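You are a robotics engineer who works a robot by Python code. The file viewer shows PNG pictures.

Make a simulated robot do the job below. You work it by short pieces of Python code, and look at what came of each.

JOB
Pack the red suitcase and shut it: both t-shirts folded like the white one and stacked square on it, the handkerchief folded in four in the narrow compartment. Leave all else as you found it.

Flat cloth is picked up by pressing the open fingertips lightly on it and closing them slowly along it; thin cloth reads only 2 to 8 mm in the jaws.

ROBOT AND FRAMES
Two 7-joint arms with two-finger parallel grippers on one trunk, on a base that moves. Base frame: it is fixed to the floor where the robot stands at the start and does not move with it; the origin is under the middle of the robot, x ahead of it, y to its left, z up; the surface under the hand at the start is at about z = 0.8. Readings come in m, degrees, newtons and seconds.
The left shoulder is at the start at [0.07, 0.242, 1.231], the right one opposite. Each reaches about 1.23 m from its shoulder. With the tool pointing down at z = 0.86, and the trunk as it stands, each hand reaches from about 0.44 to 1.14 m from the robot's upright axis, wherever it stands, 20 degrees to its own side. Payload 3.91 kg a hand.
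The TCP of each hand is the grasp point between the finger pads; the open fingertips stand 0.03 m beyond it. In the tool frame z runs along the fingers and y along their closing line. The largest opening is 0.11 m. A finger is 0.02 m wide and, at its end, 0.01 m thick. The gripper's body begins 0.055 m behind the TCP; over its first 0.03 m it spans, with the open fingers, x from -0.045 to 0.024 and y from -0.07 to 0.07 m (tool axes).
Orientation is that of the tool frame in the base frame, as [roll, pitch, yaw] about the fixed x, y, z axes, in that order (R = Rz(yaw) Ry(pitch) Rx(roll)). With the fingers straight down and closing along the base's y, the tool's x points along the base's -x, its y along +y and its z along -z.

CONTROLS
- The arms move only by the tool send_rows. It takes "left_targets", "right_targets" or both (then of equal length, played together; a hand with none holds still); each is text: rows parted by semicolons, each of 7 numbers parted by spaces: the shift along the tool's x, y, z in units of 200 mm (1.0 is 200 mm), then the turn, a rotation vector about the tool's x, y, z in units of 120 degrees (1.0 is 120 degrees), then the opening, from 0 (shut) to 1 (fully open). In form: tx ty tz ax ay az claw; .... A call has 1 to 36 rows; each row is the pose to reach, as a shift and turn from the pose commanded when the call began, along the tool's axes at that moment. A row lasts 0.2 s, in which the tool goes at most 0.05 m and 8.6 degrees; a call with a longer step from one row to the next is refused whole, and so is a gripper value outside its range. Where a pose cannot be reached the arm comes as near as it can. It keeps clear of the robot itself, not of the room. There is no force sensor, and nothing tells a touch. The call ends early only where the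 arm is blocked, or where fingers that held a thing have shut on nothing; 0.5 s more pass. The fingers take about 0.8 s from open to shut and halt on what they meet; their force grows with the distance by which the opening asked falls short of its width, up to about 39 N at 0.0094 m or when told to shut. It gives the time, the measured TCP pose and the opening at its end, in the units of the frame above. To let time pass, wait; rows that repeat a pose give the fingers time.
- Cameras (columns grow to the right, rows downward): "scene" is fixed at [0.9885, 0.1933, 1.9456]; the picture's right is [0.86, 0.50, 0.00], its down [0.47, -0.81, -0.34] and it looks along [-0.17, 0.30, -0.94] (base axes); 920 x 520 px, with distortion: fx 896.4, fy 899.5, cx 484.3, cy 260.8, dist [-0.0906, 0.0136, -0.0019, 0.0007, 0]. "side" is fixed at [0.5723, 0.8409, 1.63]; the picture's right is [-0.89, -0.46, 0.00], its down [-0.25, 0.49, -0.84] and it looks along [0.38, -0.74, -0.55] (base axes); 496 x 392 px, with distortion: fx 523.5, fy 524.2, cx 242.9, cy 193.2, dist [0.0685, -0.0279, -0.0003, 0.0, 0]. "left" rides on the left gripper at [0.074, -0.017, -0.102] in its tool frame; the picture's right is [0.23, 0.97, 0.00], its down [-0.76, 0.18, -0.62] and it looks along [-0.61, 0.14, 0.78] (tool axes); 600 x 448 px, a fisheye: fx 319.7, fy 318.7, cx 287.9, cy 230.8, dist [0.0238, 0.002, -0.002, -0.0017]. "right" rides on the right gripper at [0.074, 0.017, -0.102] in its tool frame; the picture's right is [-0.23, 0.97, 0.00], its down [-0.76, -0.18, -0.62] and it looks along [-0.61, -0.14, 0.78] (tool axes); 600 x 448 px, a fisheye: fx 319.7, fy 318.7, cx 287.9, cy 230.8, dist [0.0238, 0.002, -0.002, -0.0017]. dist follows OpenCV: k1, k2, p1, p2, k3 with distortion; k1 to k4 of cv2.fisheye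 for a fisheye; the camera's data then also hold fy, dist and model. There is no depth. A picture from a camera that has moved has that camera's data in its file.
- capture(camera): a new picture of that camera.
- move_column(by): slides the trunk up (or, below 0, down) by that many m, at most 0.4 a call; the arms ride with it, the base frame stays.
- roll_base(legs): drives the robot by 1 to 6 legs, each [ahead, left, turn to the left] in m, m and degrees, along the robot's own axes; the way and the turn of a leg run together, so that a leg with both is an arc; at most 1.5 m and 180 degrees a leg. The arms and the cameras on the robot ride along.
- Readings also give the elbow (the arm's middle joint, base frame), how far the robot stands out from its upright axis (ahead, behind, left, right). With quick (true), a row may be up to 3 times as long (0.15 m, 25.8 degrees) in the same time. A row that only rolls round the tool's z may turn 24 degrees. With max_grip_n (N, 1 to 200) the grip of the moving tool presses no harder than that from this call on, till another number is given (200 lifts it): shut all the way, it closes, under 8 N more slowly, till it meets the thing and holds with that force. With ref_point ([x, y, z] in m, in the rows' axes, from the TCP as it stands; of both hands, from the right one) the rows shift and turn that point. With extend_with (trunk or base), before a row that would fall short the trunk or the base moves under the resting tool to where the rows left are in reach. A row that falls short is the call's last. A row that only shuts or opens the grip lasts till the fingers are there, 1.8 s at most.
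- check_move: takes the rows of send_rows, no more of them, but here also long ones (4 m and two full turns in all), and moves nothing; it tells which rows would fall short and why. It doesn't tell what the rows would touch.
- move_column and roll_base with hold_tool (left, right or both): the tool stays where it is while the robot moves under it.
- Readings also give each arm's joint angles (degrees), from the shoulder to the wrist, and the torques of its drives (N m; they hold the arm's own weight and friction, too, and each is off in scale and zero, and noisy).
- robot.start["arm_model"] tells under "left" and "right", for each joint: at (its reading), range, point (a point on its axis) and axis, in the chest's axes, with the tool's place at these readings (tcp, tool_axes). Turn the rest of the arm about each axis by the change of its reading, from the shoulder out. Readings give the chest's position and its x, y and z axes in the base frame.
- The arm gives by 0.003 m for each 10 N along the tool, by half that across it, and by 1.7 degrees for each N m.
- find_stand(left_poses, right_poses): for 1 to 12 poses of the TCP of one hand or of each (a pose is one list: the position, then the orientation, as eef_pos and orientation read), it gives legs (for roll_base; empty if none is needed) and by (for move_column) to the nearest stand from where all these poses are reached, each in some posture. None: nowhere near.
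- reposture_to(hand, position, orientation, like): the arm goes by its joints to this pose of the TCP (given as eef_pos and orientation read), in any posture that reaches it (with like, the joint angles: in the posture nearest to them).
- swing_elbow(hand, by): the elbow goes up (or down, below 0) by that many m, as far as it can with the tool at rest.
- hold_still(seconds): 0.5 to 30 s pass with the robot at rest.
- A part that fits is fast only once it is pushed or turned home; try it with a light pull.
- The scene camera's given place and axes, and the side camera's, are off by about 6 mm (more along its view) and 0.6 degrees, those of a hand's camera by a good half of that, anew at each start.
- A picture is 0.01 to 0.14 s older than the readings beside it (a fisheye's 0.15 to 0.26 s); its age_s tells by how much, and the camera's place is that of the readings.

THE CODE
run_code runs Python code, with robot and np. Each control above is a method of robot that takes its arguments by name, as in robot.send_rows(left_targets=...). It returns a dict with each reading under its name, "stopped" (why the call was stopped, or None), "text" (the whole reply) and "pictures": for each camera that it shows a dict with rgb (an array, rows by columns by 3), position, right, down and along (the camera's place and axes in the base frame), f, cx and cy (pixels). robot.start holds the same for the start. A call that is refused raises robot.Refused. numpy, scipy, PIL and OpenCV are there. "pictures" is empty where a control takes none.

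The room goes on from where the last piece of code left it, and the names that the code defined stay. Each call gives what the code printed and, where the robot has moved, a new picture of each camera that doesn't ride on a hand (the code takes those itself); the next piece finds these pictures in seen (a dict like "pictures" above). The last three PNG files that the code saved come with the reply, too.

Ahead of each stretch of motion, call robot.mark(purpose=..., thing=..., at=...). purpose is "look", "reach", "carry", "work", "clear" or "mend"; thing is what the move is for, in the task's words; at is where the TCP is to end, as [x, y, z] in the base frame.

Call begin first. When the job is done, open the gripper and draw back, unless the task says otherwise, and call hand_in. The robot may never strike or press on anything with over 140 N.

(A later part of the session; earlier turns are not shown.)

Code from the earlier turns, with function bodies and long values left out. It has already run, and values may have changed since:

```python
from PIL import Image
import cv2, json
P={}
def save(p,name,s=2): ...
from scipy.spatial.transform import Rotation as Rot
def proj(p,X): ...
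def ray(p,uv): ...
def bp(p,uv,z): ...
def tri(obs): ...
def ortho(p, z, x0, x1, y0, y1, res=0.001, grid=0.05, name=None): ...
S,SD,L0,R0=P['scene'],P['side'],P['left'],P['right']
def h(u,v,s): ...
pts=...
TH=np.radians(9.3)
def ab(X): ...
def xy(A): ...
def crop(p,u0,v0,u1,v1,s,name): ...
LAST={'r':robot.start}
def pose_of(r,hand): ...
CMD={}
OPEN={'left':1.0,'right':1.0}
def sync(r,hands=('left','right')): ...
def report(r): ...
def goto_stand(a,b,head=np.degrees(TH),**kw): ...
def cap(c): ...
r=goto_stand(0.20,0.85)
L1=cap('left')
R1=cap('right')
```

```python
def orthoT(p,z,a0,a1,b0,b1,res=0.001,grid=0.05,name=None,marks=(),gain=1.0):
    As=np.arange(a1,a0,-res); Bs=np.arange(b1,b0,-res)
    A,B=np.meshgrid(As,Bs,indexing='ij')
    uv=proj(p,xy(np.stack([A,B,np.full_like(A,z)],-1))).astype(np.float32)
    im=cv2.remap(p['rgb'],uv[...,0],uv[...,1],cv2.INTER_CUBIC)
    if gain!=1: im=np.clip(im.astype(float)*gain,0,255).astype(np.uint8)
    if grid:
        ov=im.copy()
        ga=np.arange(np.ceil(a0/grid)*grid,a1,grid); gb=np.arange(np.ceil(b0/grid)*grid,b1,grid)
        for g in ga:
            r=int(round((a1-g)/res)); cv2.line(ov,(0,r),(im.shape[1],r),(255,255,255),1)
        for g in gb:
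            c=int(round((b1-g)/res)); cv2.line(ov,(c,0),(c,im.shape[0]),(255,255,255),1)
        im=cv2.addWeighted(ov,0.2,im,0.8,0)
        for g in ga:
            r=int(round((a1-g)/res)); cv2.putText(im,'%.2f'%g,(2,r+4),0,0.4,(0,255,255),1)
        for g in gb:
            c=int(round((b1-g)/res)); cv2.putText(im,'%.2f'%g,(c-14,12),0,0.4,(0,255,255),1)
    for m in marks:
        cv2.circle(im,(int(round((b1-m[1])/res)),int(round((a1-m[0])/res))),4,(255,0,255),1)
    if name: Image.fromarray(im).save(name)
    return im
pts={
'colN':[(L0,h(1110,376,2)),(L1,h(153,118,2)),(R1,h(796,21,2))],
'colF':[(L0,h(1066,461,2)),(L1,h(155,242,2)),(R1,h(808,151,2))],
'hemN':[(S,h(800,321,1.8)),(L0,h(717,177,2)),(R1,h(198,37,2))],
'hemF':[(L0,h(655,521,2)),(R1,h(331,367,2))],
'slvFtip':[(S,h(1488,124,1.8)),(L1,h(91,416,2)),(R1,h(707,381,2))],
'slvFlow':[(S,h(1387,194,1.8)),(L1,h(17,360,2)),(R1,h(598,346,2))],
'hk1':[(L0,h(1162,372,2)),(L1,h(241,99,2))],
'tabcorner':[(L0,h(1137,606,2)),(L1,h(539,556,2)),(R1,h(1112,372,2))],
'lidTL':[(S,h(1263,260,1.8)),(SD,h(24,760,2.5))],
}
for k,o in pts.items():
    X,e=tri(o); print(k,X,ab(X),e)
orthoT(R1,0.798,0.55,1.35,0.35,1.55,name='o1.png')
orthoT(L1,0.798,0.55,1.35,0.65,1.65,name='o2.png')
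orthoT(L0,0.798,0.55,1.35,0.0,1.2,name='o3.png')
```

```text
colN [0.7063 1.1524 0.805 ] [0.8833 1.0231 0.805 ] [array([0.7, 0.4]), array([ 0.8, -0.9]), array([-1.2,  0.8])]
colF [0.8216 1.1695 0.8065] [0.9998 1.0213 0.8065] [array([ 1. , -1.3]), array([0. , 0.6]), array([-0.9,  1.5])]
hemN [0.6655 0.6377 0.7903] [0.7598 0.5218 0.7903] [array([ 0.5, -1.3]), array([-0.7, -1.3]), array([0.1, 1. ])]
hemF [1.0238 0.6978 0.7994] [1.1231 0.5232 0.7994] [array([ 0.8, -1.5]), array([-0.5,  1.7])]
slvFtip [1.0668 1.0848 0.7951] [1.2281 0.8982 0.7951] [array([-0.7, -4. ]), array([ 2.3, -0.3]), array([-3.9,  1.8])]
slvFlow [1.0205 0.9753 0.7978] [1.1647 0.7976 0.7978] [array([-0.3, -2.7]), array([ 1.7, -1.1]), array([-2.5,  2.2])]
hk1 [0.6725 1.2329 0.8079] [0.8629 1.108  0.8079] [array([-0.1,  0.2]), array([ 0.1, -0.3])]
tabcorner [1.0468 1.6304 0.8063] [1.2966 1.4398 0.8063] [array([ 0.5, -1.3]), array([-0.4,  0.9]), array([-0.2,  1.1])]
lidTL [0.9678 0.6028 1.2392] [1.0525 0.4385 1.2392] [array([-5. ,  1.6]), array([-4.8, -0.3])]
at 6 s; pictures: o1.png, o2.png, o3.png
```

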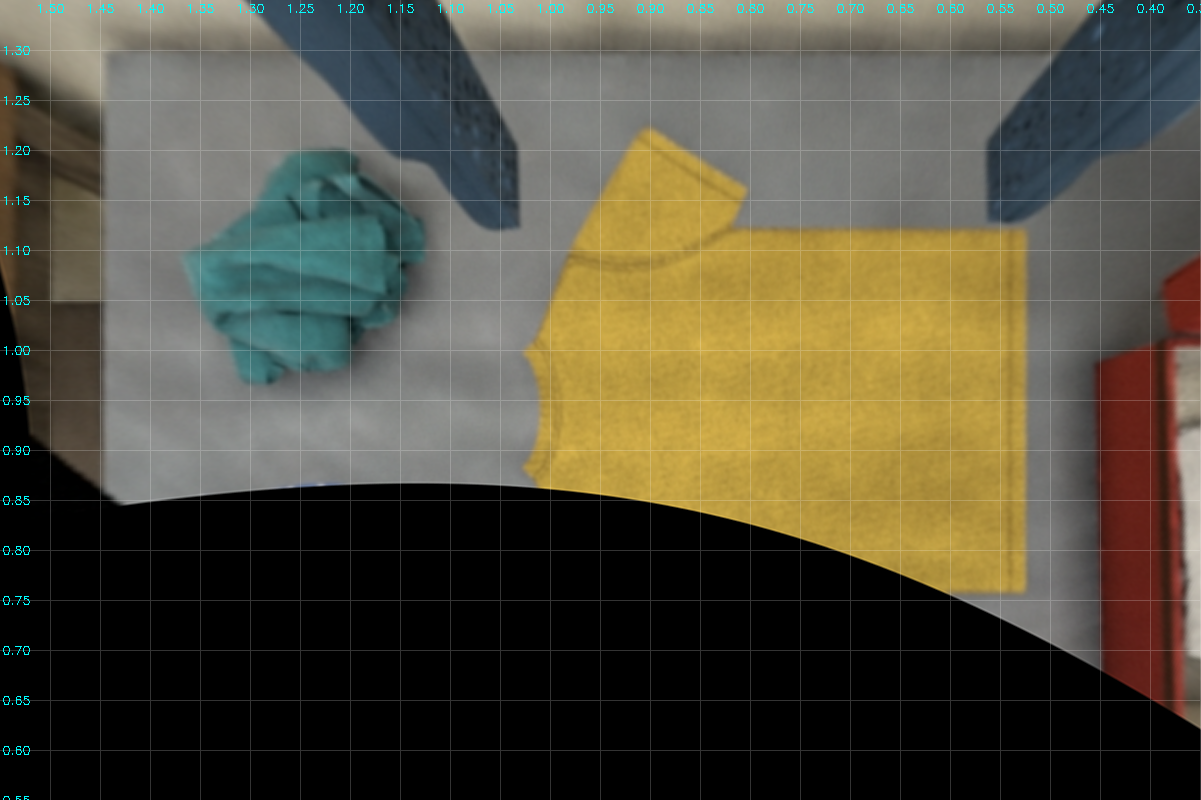

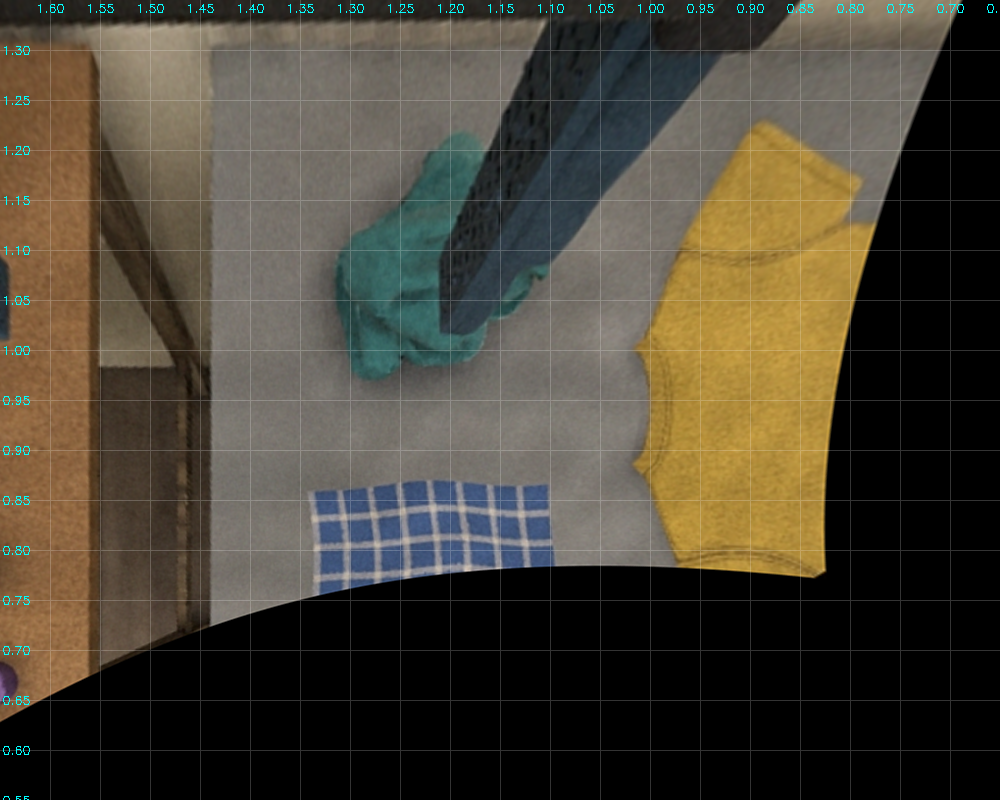

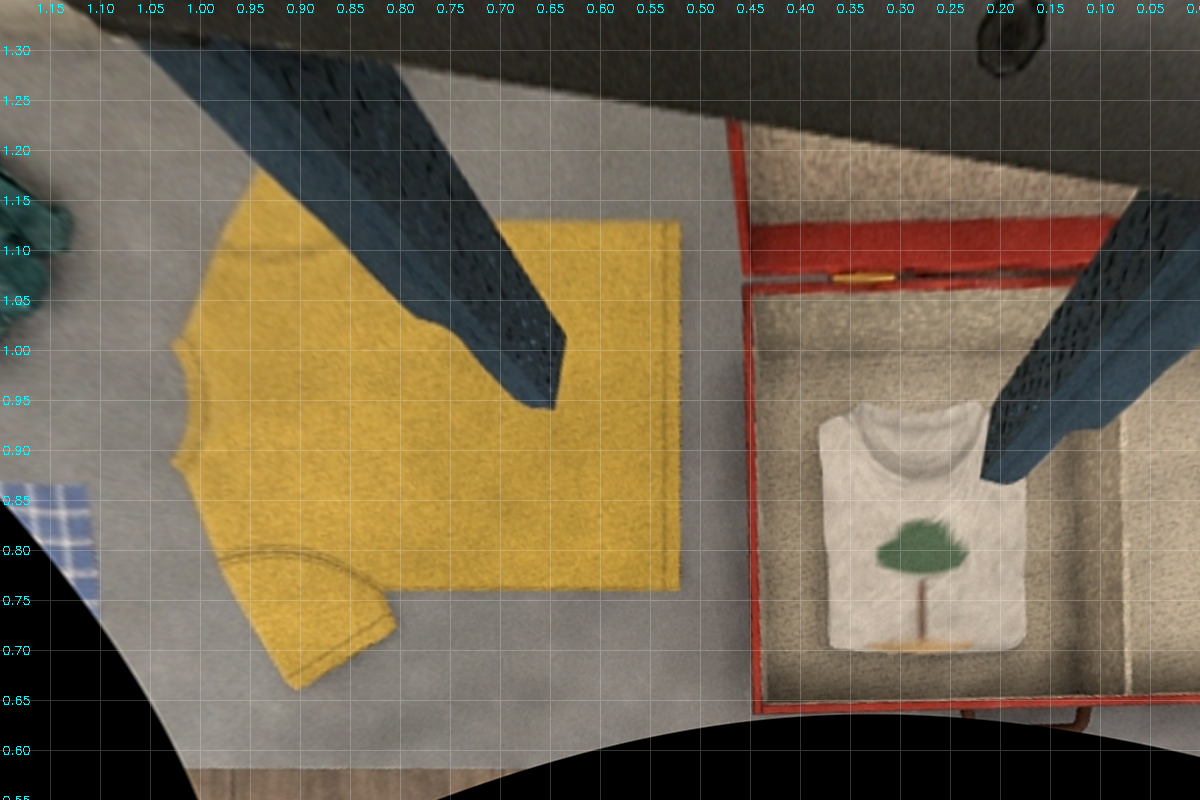

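```python
from scipy.spatial.transform import Slerp
from scipy.interpolate import PchipInterpolator, CubicSpline
RT=Rot.from_euler('z',TH).as_matrix()
def ori(yaw=0,tilt=0,roll=0):
    # table frame; yaw 0: closing along b, camera on the robot's side; tilt>0: fingers point to the camera's side
    return Rot.from_euler('z',yaw,degrees=True).as_matrix()@np.diag([-1.,1,-1])@Rot.from_euler('y',tilt,degrees=True).as_matrix()@Rot.from_euler('x',roll,degrees=True).as_matrix()
def cur(hd):
    p,R=CMD[hd]; return ab(p+0.03*R[:,2]),RT.T@R,OPEN[hd]*0.11
def W(tip,R):
    Rw=RT@R; return xy(tip)-0.03*Rw[:,2],Rw
def rows_of(hd,seq):
    p0,R0_=CMD[hd]; out=[]; pp,Rp=p0,R0_; mx=[0,0]
    for tip,R,w in seq:
        p,Rw=W(tip,R)
        mx[0]=max(mx[0],np.linalg.norm(p-pp)); mx[1]=max(mx[1],np.degrees(Rot.from_matrix(Rp.T@Rw).magnitude())); pp,Rp=p,Rw
        t=R0_.T@(p-p0)/0.2; rv=Rot.from_matrix(R0_.T@Rw).as_rotvec(degrees=True)/120
        out.append(' '.join('%.5f'%v for v in list(t)+list(rv)+[min(1,max(0,w/0.11))]))
    return '; '.join(out),mx
def ease(n,e0=True,e1=True):
    t=np.arange(1,n+1)/n
    if e0 and e1: return 0.5*t+0.5*(3*t**2-2*t**3)
    if e0: return 0.5*t+0.5*(1-np.cos(t*np.pi/2))
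    if e1: return 0.5*t+0.5*np.sin(t*np.pi/2)
    return t
def curve(keys,n,s=None,e0=True,e1=True):
    # keys: (tip,R,w), the first is the start; smooth curve through them
    T=np.array([k[0] for k in keys],float)
    if s is None:
        d=np.linalg.norm(np.diff(T,axis=0),axis=1)
        an=np.array([Rot.from_matrix(keys[i][1].T@keys[i+1][1]).magnitude() for i in range(len(keys)-1)])
        d=np.maximum(d,an*0.33)+1e-4
        s=np.r_[0,np.cumsum(d)]/d.sum()
    f=PchipInterpolator(s,T); sl=Slerp(s,Rot.from_matrix([k[1] for k in keys])); ws=[k[2] for k in keys]
    return [(f(u),sl(min(u,s[-1])).as_matrix(),float(np.interp(u,s,ws))) for u in ease(n,e0,e1)]
def check(left=None,right=None):
    kw={}
    if left: kw['left_targets'],m=rows_of('left',left); print('left step',m)
    if right: kw['right_targets'],m=rows_of('right',right); print('right step',m)
    r=robot.check_move(**kw); print(r['text']); return r
def run(left=None,right=None,quiet=False,**kw):
    n=len(left or right); i=0
    while i<n:
        k=dict(kw)
        if left: k['left_targets']=rows_of('left',left[i:i+36])[0]
        if right: k['right_targets']=rows_of('right',right[i:i+36])[0]
        r=robot.send_rows(**k); LAST['r']=r
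        for hd,sq in (('left',left),('right',right)):
            if sq:
                e=sq[i:i+36][-1]; CMD[hd]=W(e[0],e[1]); OPEN[hd]=min(1,max(0,e[2]/0.11))
        if r['stopped']:
            print('STOPPED',r['text']); report(r); sync(r); return r
        i+=36
    if not quiet: report(r)
    return r
def mark(purpose,thing,tip):
    robot.mark(purpose=purpose,thing=thing,at=[float(v) for v in xy(np.array(tip,float))+[0,0,0.03]])
ZT=0.800
lp=curve([cur('left'),([1.13,0.96,0.96],ori(0,-5),0.05),([1.185,0.888,0.86],ori(0,0),0.04)],20)
rp=curve([cur('right'),([1.05,0.64,0.98],ori(0,-8),0.05),([1.085,0.60,0.87],ori(0,-8),0.04)],20)
r=check(lp,rp); print({k:v for k,v in r.items() if k not in('text','pictures')})
```

```text
left step [np.float64(0.04177601237851862), np.float64(1.170271118313)]
right step [np.float64(0.028140509369127736), np.float64(0.6940293324386417)]
every row is in reach
{'stopped': None, 'every row is in reach': ''}
at 6 s; pictures: scene, side
```

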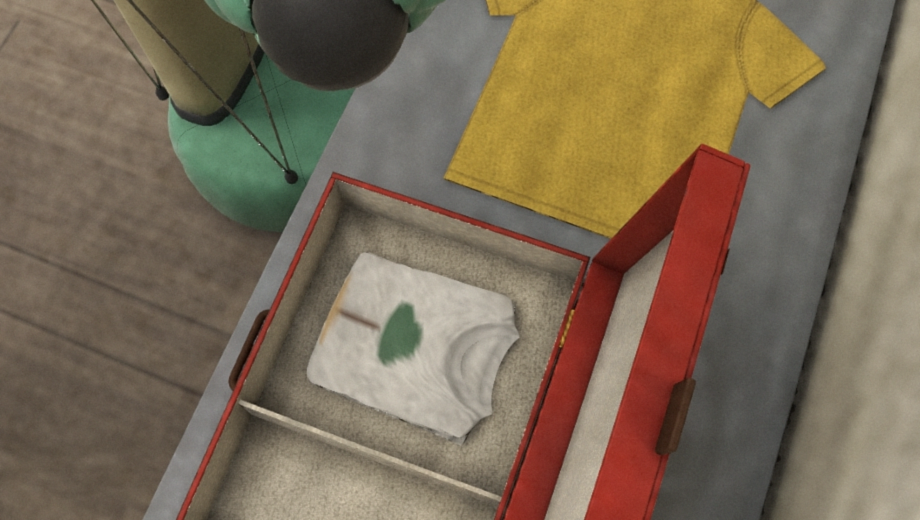

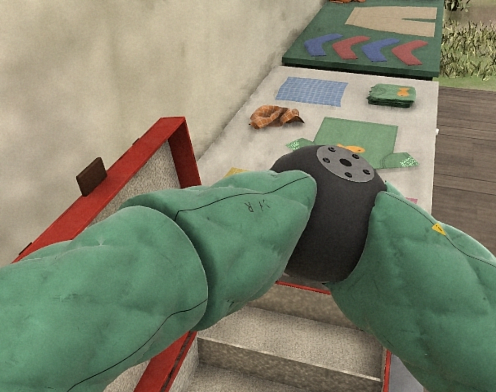

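```python
mark('reach','yellow t-shirt, far sleeve and hem corner',[1.185,0.888,0.86])
r=run(lp,rp)
L2=cap('left');R2=cap('right')
save(L2,'left.png');save(R2,'right.png')
print(r['left_joint torques'],r['right_joint torques'])
```

```text
left tip [1.184  0.8878 0.8617] z-axis [-0.  0. -1.] w 0.041 err [-0.0009 -0.0003  0.0017] elbow [0.8  1.19 1.23] q [91.8, 14.2, -111.4, 60.2, 102.0, -72.3, 43.2]
right tip [1.0838 0.5995 0.8721] z-axis [ 0.14  0.01 -0.99] w 0.039 err [-0.001  -0.0008  0.0021] elbow [0.69 0.26 1.2 ] q [86.2, 43.9, -98.3, 91.3, -99.6, 73.4, -129.8]
t 11.4 stopped None base [0.0616, 0.865, 9.9] chest z 1.2303
[59.78, -1.38, 13.13, -3.82, -0.22, 0.03, 0.28] [48.88, 3.36, 20.82, 2.78, -0.31, -0.21, -0.14]
at 11 s; pictures: scene, side, left.png, right.png
```

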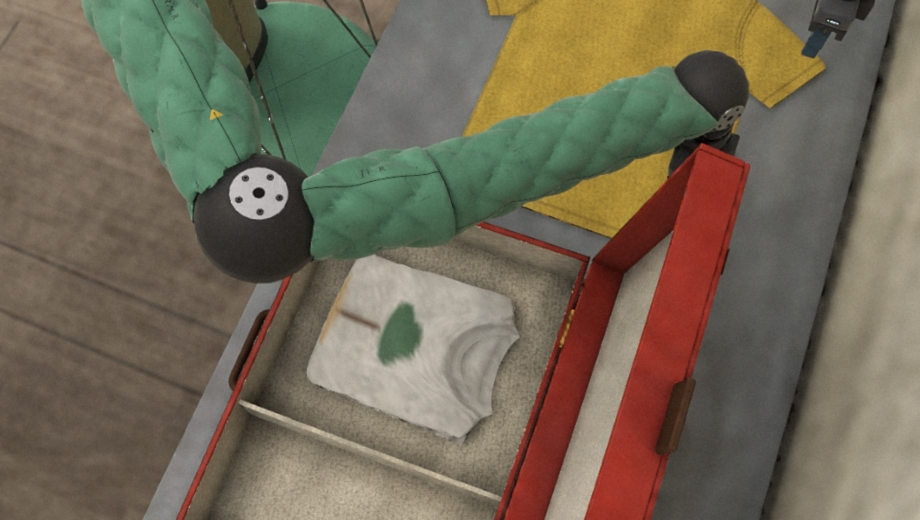

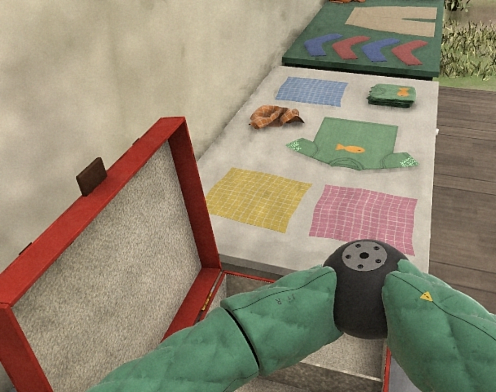

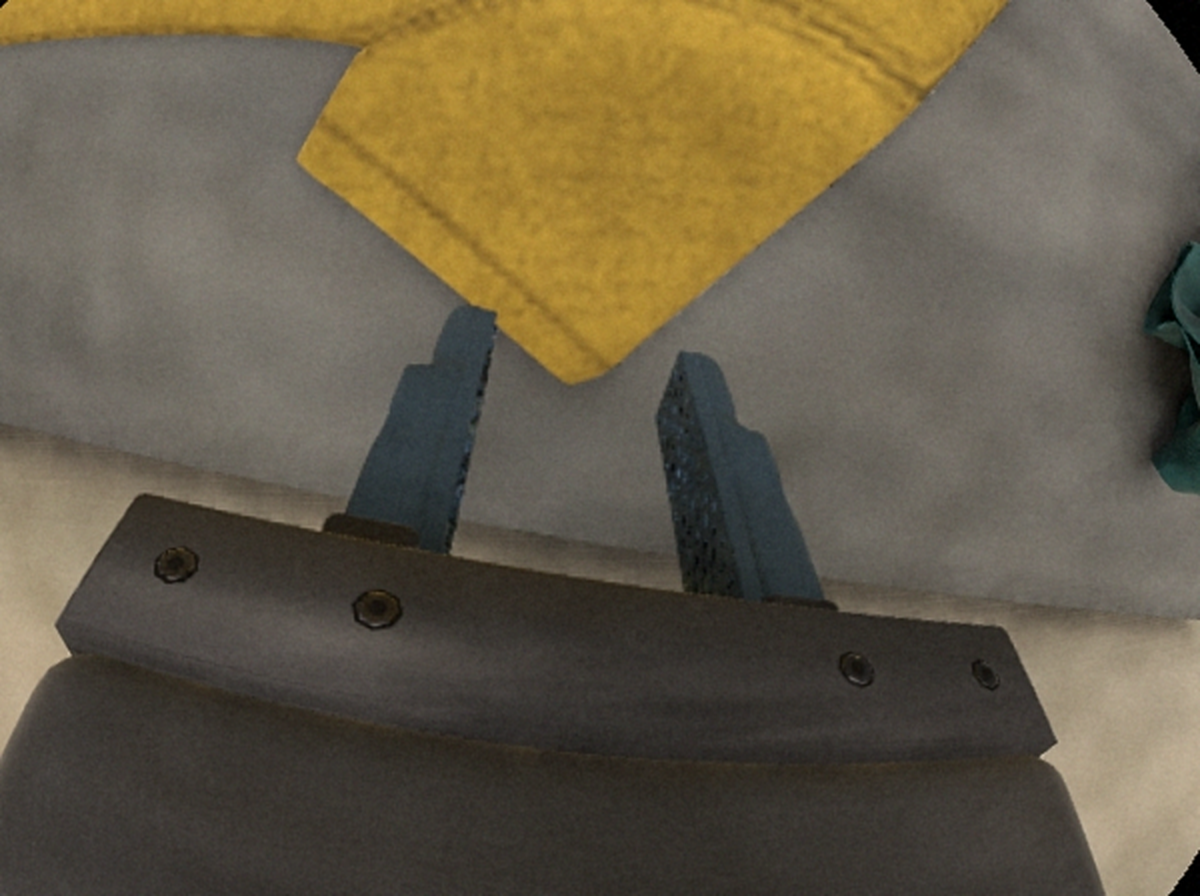

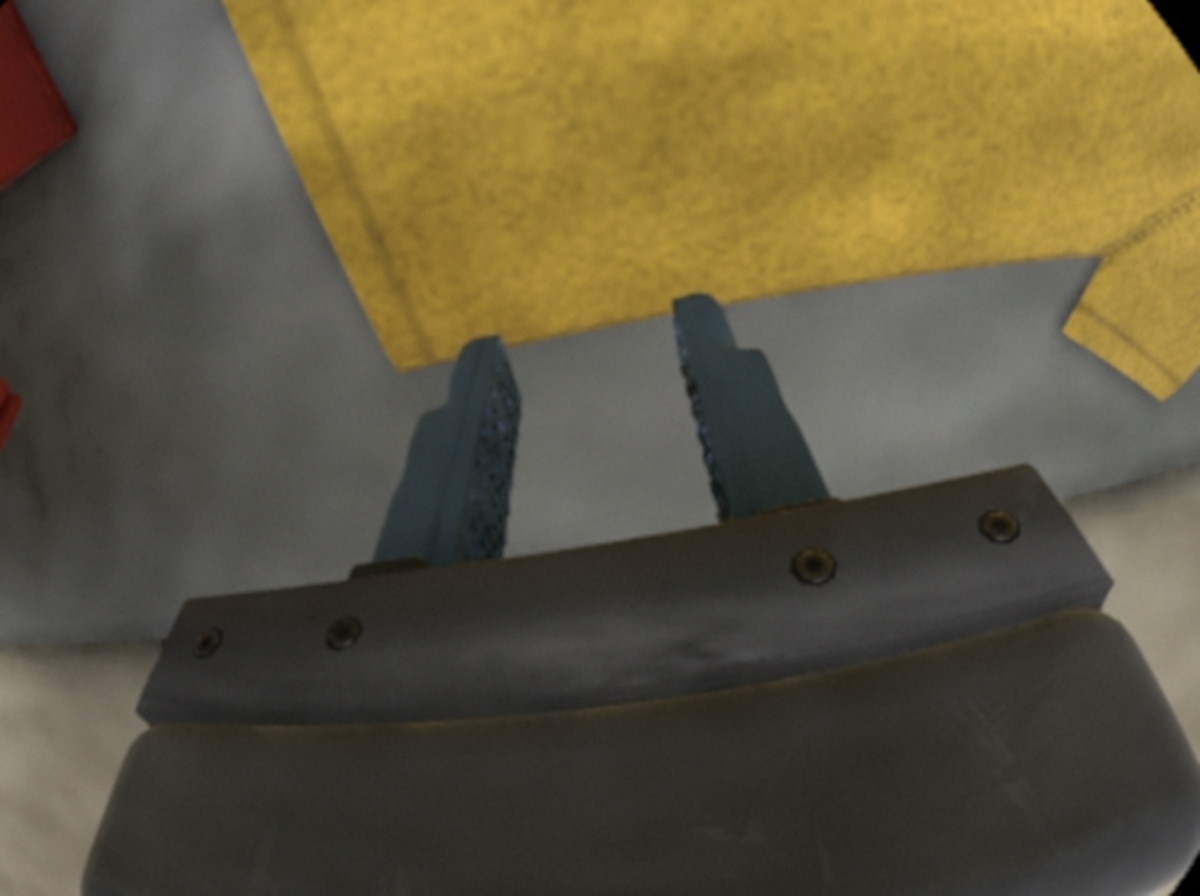

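```python
pts={
'slvFlow':[(L2,h(296,160,2)),(R2,h(1061,329,2))],
'slvFlow2':[(L2,h(296,160,2)),(L1,h(17,360,2))],
'slvFtip':[(L2,h(571,386,2)),(R2,h(1162,402,2))],
'armpit':[(L2,h(360,48,2)),(R2,h(1101,257,2))],
'hemF':[(R2,h(400,372,2)),(R1,h(331,367,2)),(L0,h(655,521,2))],
}
for k,o in pts.items():
    X,e=tri(o); print(k,ab(X),e)
# fingertip check
for p,hd,w in ((L2,'left',0.041),(R2,'right',0.039)):
    P_,R_=pose_of(LAST['r'],hd)
    for s in (-1,1): print(hd,proj(p,P_+R_@np.array([0.008,s*w/2,0.03]))*2+0.5,proj(p,P_+R_@np.array([-0.008,s*w/2,0.03]))*2+0.5)
orthoT(L2,0.80,1.05,1.3,0.75,1.05,res=0.0004,grid=0.02,name='o1.png')
orthoT(R2,0.80,1.0,1.25,0.45,0.95,res=0.0005,grid=0.02,name='o2.png')
```

```text
slvFlow [1.1572 0.7974 0.8079] [array([ 2.3, -3.7]), array([-0.8,  2.8])]
slvFlow2 [1.1628 0.7954 0.8031] [array([1.7, 2.9]), array([-0.5, -0.7])]
slvFtip [1.2188 0.8947 0.8082] [array([ 1.5, -2.2]), array([-0.4,  1.6])]
armpit [1.1229 0.8121 0.805 ] [array([ 1.7, -2.5]), array([-0.7,  1.8])]
hemF [1.1231 0.5233 0.7991] [array([-0.3,  0.6]), array([-0.4,  1.6]), array([ 0.8, -1.6])]
left [498.7017 324.7319] [487.8604 382.6188]
left [670.3258 360.5264] [650.6558 414.523 ]
right [487.3539 358.5393] [506.6021 412.7179]
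right [650.7148 324.932 ] [661.5406 382.7562]
at 11 s; pictures: o1.png, o2.png
```

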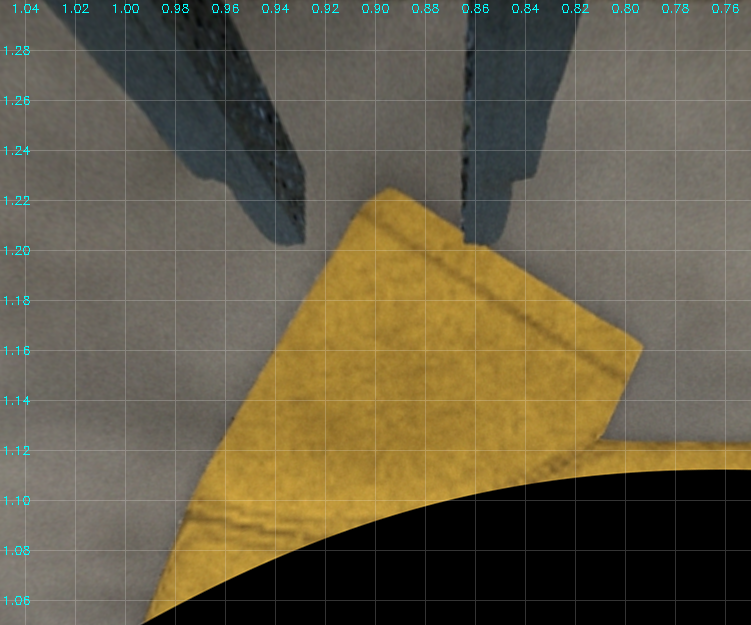

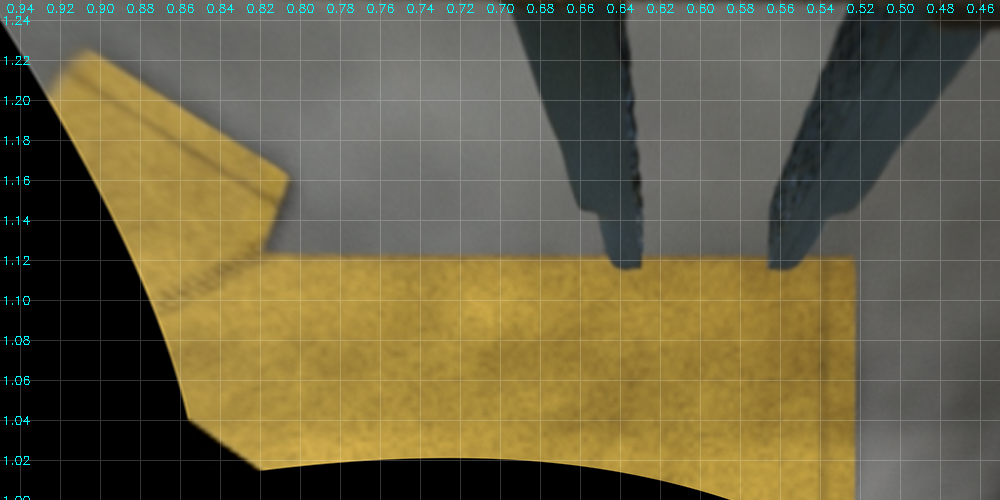

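```python
lp=curve([cur('left'),([1.194,0.888,0.825],ori(0,0),0.04),([1.195,0.888,0.800],ori(0,0),0.04)],7)
rp=curve([cur('right'),([1.104,0.562,0.83],ori(0,-14),0.04),([1.106,0.558,0.802],ori(0,-15),0.04)],7)
mark('reach','yellow t-shirt, far sleeve and hem corner',[1.195,0.888,0.80])
r=run(lp,rp)
print(r['left_joint torques'],r['right_joint torques'])
L3=cap('left');R3=cap('right')
save(L3,'left.png');save(R3,'right.png')
```

```text
left tip [1.194  0.8871 0.8024] z-axis [-0. -0. -1.] w 0.0402 err [-0.0008 -0.0009  0.0024] elbow [0.8  1.17 1.19] q [87.5, 11.7, -111.9, 54.3, 101.4, -70.0, 40.4]
right tip [1.1052 0.5575 0.8049] z-axis [ 0.26  0.   -0.97] w 0.039 err [-0.0008 -0.0006  0.0029] elbow [0.68 0.24 1.17] q [82.5, 45.7, -100.9, 89.3, -108.0, 63.1, -129.7]
t 13.6 stopped None base [0.0616, 0.865, 9.9] chest z 1.2304
[58.9, -1.86, 11.31, -3.85, -0.22, 0.09, 0.25] [43.71, 4.77, 17.96, 2.53, -0.15, -0.08, -0.28]
at 14 s; pictures: scene, side, left.png, right.png
```

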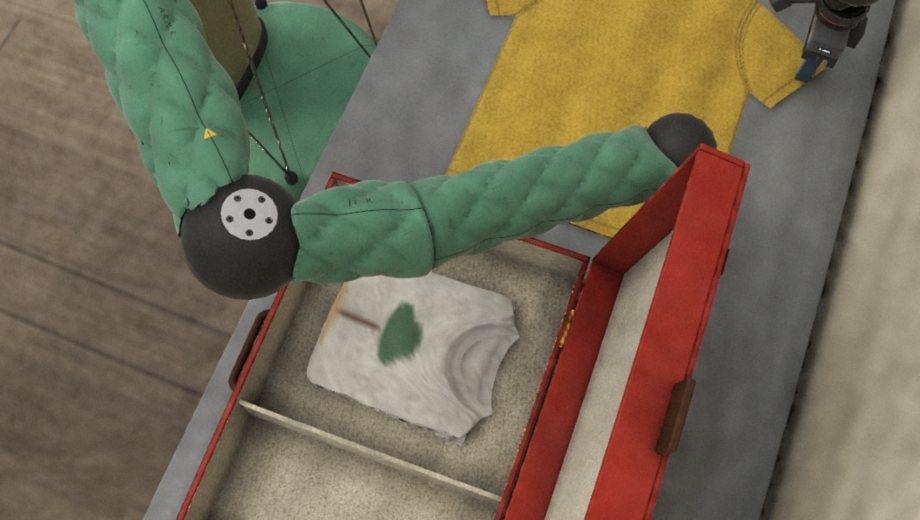

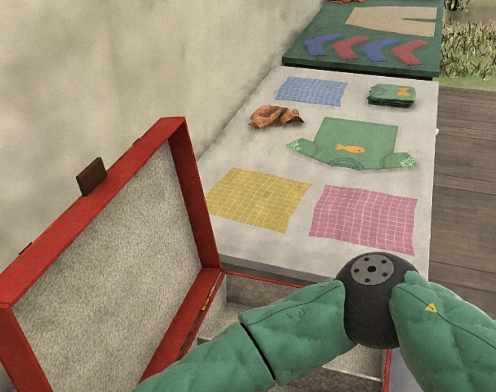

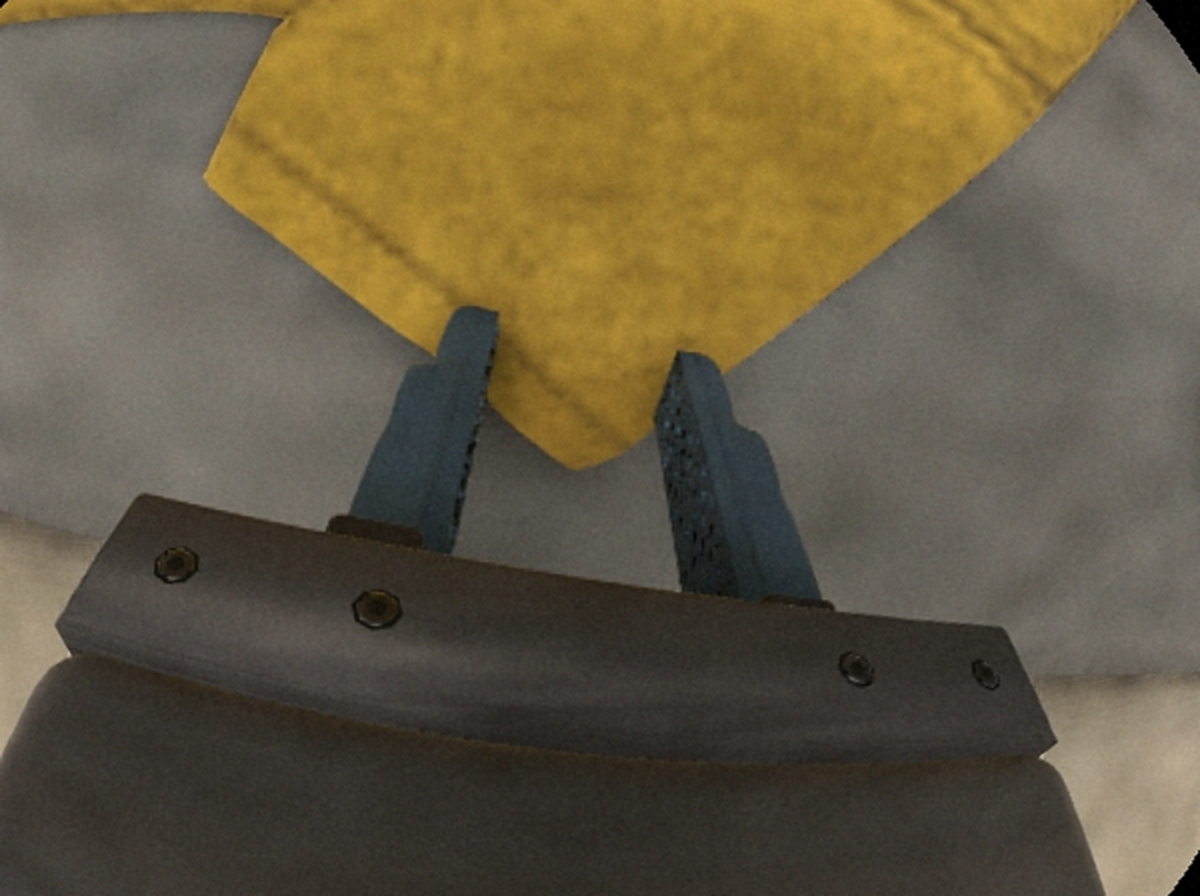

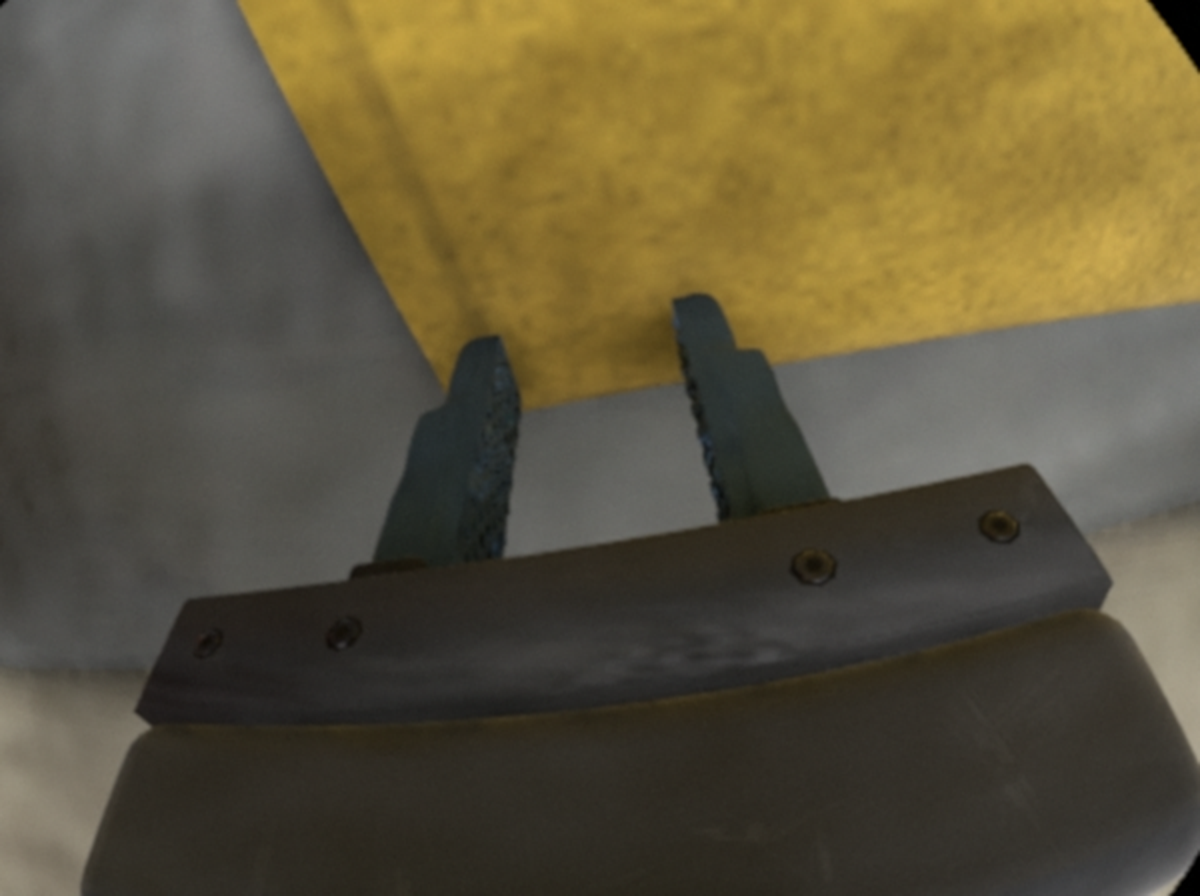

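```python
def shift(hd,d,n=2,w=None):
    t,R,w0=cur(hd); w=w0 if w is None else w
    return [(t+np.array(d)*(i+1)/n,R,w0+(w-w0)*(i+1)/n) for i in range(n)]
r=run(shift('left',[0,0,-0.0025],1),shift('right',[0,0,-0.0025],1))
print(r['left_joint torques'],r['right_joint torques'])
```

```text
left tip [1.1937 0.8874 0.802 ] z-axis [-0. -0. -1.] w 0.0402 err [-0.0012 -0.0007  0.0045] elbow [0.8  1.17 1.19] q [87.4, 11.8, -111.9, 54.3, 101.3, -69.9, 40.4]
right tip [1.1051 0.5574 0.8048] z-axis [ 0.26  0.   -0.96] w 0.039 err [-0.0009 -0.0007  0.0052] elbow [0.68 0.24 1.17] q [82.4, 45.7, -100.9, 89.3, -108.1, 63.0, -129.8]
t 14.0 stopped None base [0.0616, 0.865, 9.9] chest z 1.2305
[55.95, -1.14, 10.31, -3.27, -0.39, -0.21, 0.2] [41.07, 3.03, 16.15, 3.55, -0.11, 0.03, -0.25]
at 14 s; pictures: scene, side
```

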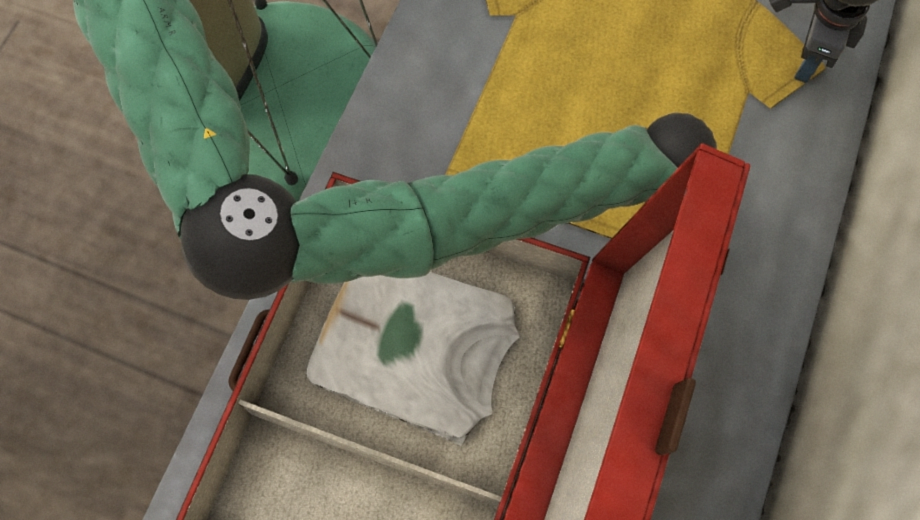

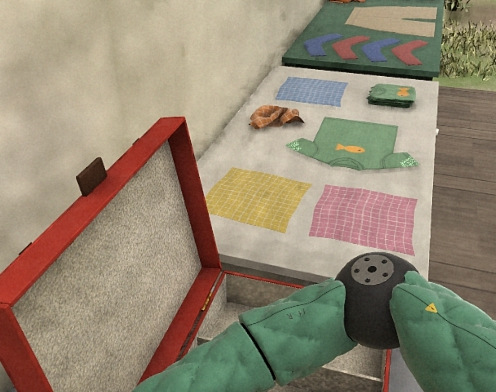

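```python
mark('work','yellow t-shirt, pinch far side',[1.195,0.888,0.80])
r=run(shift('left',[0,0,0],8,0.0),shift('right',[0,0,0],8,0.0))
print(r['left_joint torques'],r['right_joint torques'])
L3=cap('left');R3=cap('right')
save(L3,'left.png');save(R3,'right.png')
```

```text
STOPPED t: 22.7
left_eef_pos: [1.035, 1.0676, 0.8323]
left_orientation: [-179.9, -0.1, -170.8]
left_gripper_width: 0.0051
left_joint angles: [87.5, 11.8, -111.6, 54.6, 101.0, -70.0, 40.6]
left_joint torques: [58.83, -0.12, 10.84, -3.74, -0.45, -0.02, 0.32]
left_elbow: [0.599, 1.283, 1.193]
right_eef_pos: [0.9934, 0.7277, 0.8342]
right_orientation: [179.8, 15.1, -170.5]
right_gripper_width: 0.0051
right_joint angles: [82.4, 45.7, -100.7, 89.2, -107.7, 63.1, -130.2]
right_joint torques: [45.96, 6.46, 16.62, 4.15, -0.33, -0.27, -0.07]
right_elbow: [0.626, 0.349, 1.171]
left joints allow a turn about the tool's z of: [210.0, -130.0]
right joints allow a turn about the tool's z of: [310.0, -40.0]
trunk travel left (down, up): [-0.676, 0.264]
robot x, y, heading: [0.0616, 0.8651, 9.9]
stands out: [1.06, 0.27, 0.42, 0.7]
chest position: [0.0739, 0.8623, 1.2302]
chest axes: [[0.9846, 0.1744, -0.0117], [-0.1744, 0.9847, 0.0023], [0.0119, -0.0003, 0.9999]]
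stopped in row 7 (right hand): the held thing left the tool; the commanded pose is now the measured one
left tip [1.1939 0.8863 0.8023] z-axis [-0. -0. -1.] w 0.0051 err [-0.0008 -0.0018  0.0048] elbow [0.8  1.17 1.19] q [87.5, 11.8, -111.6, 54.6, 101.0, -70.0, 40.6]
right tip [1.1058 0.5577 0.8052] z-axis [ 0.26  0.   -0.97] w 0.0051 err [-0.0002 -0.0004  0.0057] elbow [0.67 0.24 1.17] q [82.4, 45.7, -100.7, 89.2, -107.7, 63.1, -130.2]
t 22.7 stopped stopped in row 7 (right hand): the held thing left the tool; the commanded pose is now the measured one base [0.0616, 0.8651, 9.9] chest z 1.2302
[58.83, -0.12, 10.84, -3.74, -0.45, -0.02, 0.32] [45.96, 6.46, 16.62, 4.15, -0.33, -0.27, -0.07]
at 23 s; pictures: scene, side, left.png, right.png
```

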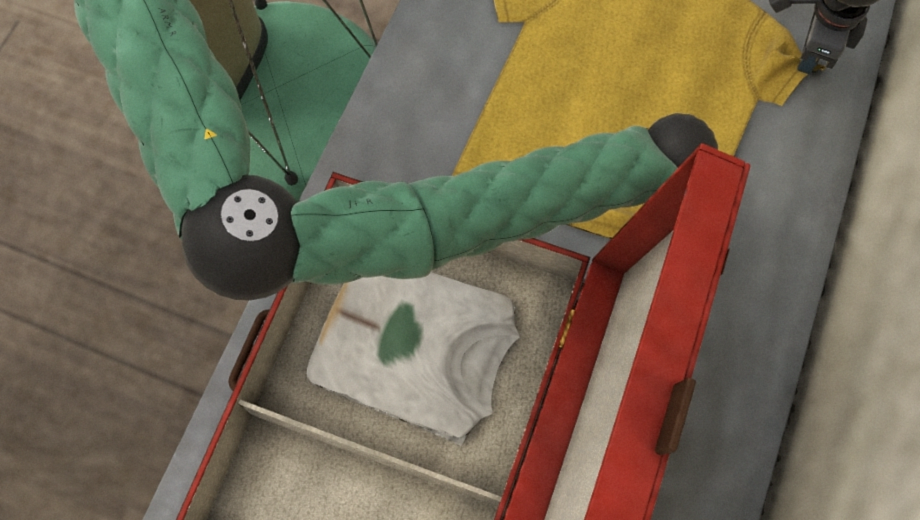

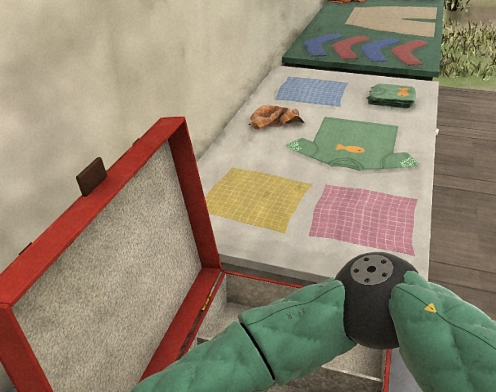

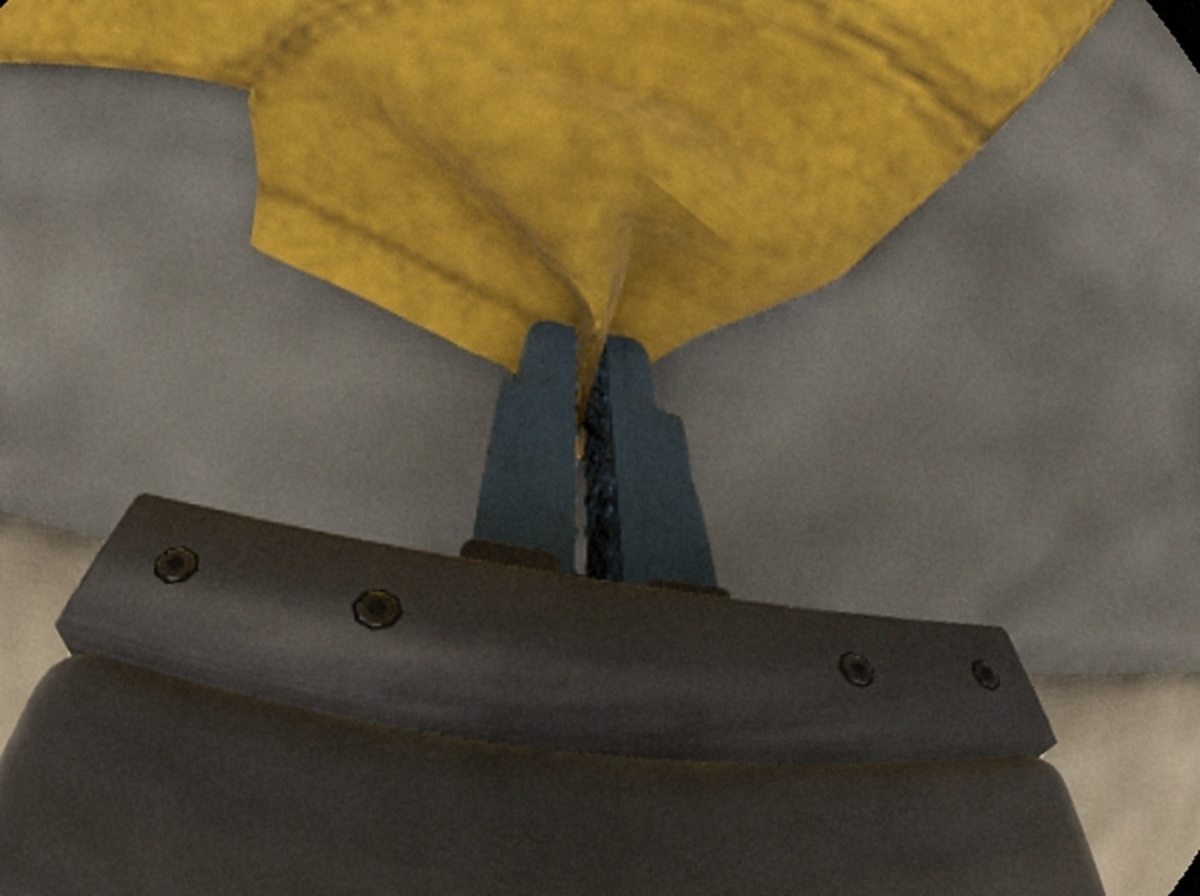

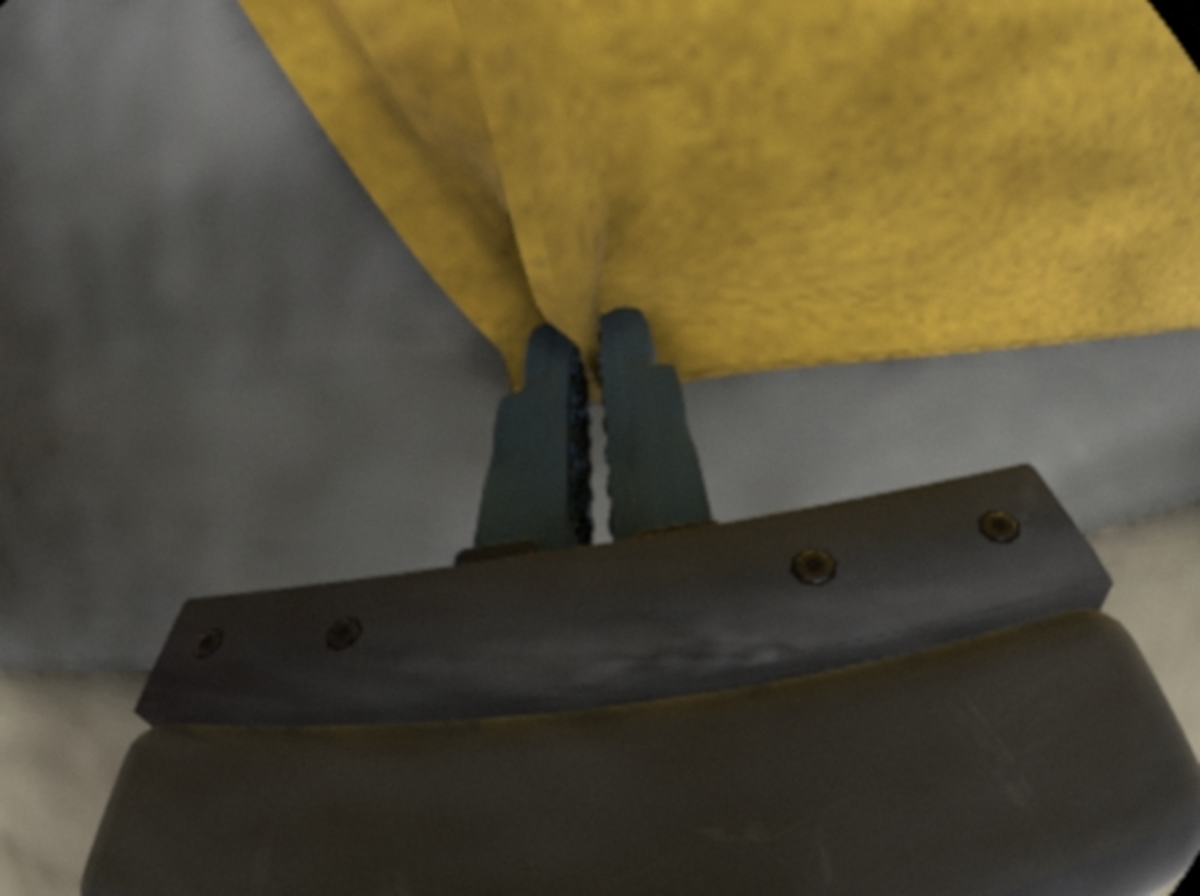

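```python
ZT=0.802
a=orthoT(S,ZT,0.6,1.3,0.45,1.1,res=0.001)
b=orthoT(seen['scene'],ZT,0.6,1.3,0.45,1.1,res=0.001)
Image.fromarray(np.hstack([a,b])).save('o1.png')
a=orthoT(L3,ZT,1.05,1.3,0.75,1.05,res=0.0005,grid=0.02)
b=orthoT(R3,ZT,1.0,1.25,0.48,0.88,res=0.0005,grid=0.02)
Image.fromarray(np.hstack([a,b])).save('o2.png')
```

```text
at 23 s; pictures: o1.png, o2.png
```

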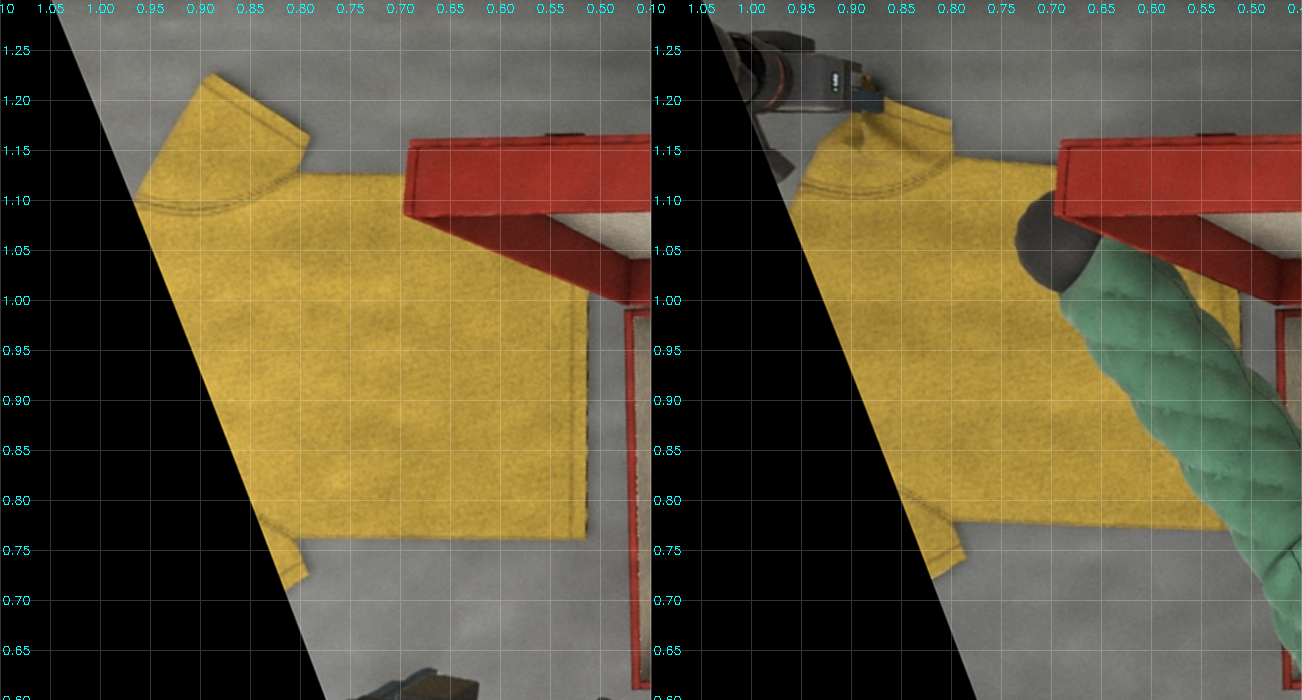

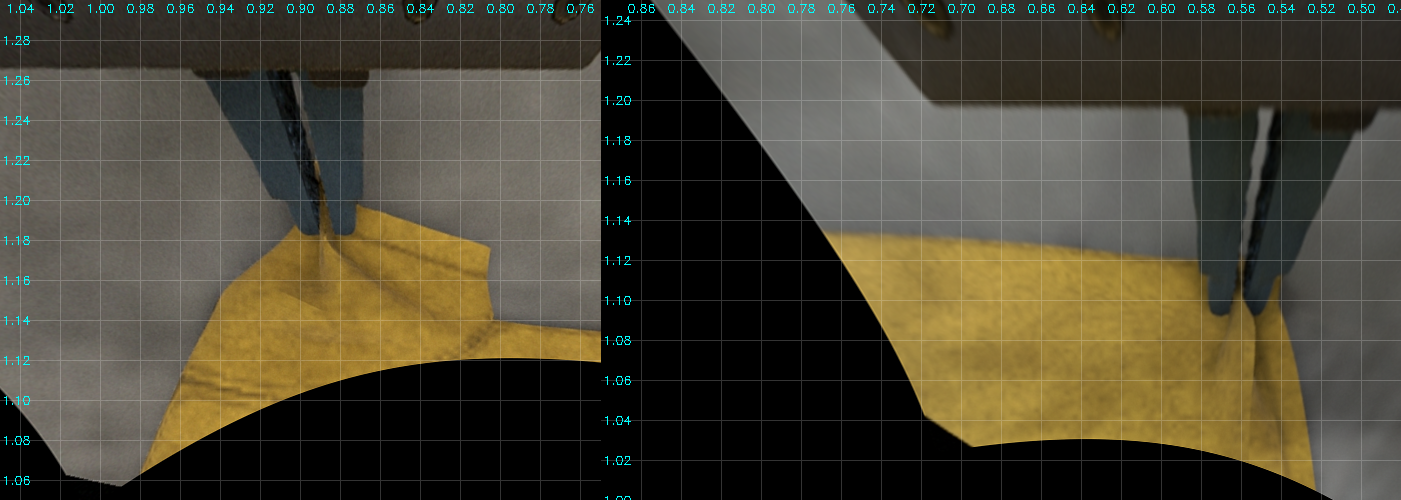

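```python
def arc(hd,end,hgt,R1_,n,w=0.0,pw=0.8):
    t0,R0_,_=cur(hd); end=np.array(end,float); sl=Slerp([0,1],Rot.from_matrix([R0_,R1_])); out=[]
    for u in ease(n):
        th=np.pi*u; s=pw*(1-np.cos(th))/2+(1-pw)*u
        p=t0+(end-t0)*s; p[2]+=hgt*np.sin(th)
        out.append((p,sl(u).as_matrix(),w))
    return out
def hold(hd,n=1,w=None):
    t,R,w0=cur(hd); return [(t,R,w0 if w is None else w)]*n
mark('work','yellow t-shirt, fold far side in',[0.903,0.872,0.815])
lp=hold('left',1,0.0)+arc('left',[0.903,0.872,0.818],0.115,ori(0,-38),18)
rp=hold('right',1,0.0)+arc('right',[0.981,0.570,0.816],0.05,ori(0,-38),18)
r=run(lp,rp)
L3=cap('left');R3=cap('right')
save(L3,'left.png');save(R3,'right.png')
```

```text
left tip [0.9027 0.8713 0.8165] z-axis [ 0.61 -0.   -0.79] w 0.0035 err [-0.0002 -0.0007 -0.0014] elbow [0.76 1.3  1.26] q [95.6, 25.9, -125.2, 119.9, 35.6, -69.3, 114.2]
right tip [0.9809 0.5693 0.8151] z-axis [ 0.62 -0.   -0.79] w 0.0035 err [ 0.     -0.0007 -0.0009] elbow [0.59 0.17 1.15] q [77.4, 57.7, -102.2, 116.3, -146.7, 59.9, -100.5]
t 27.9 stopped None base [0.0616, 0.865, 9.9] chest z 1.2299
at 29 s; pictures: scene, side, left.png, right.png
```

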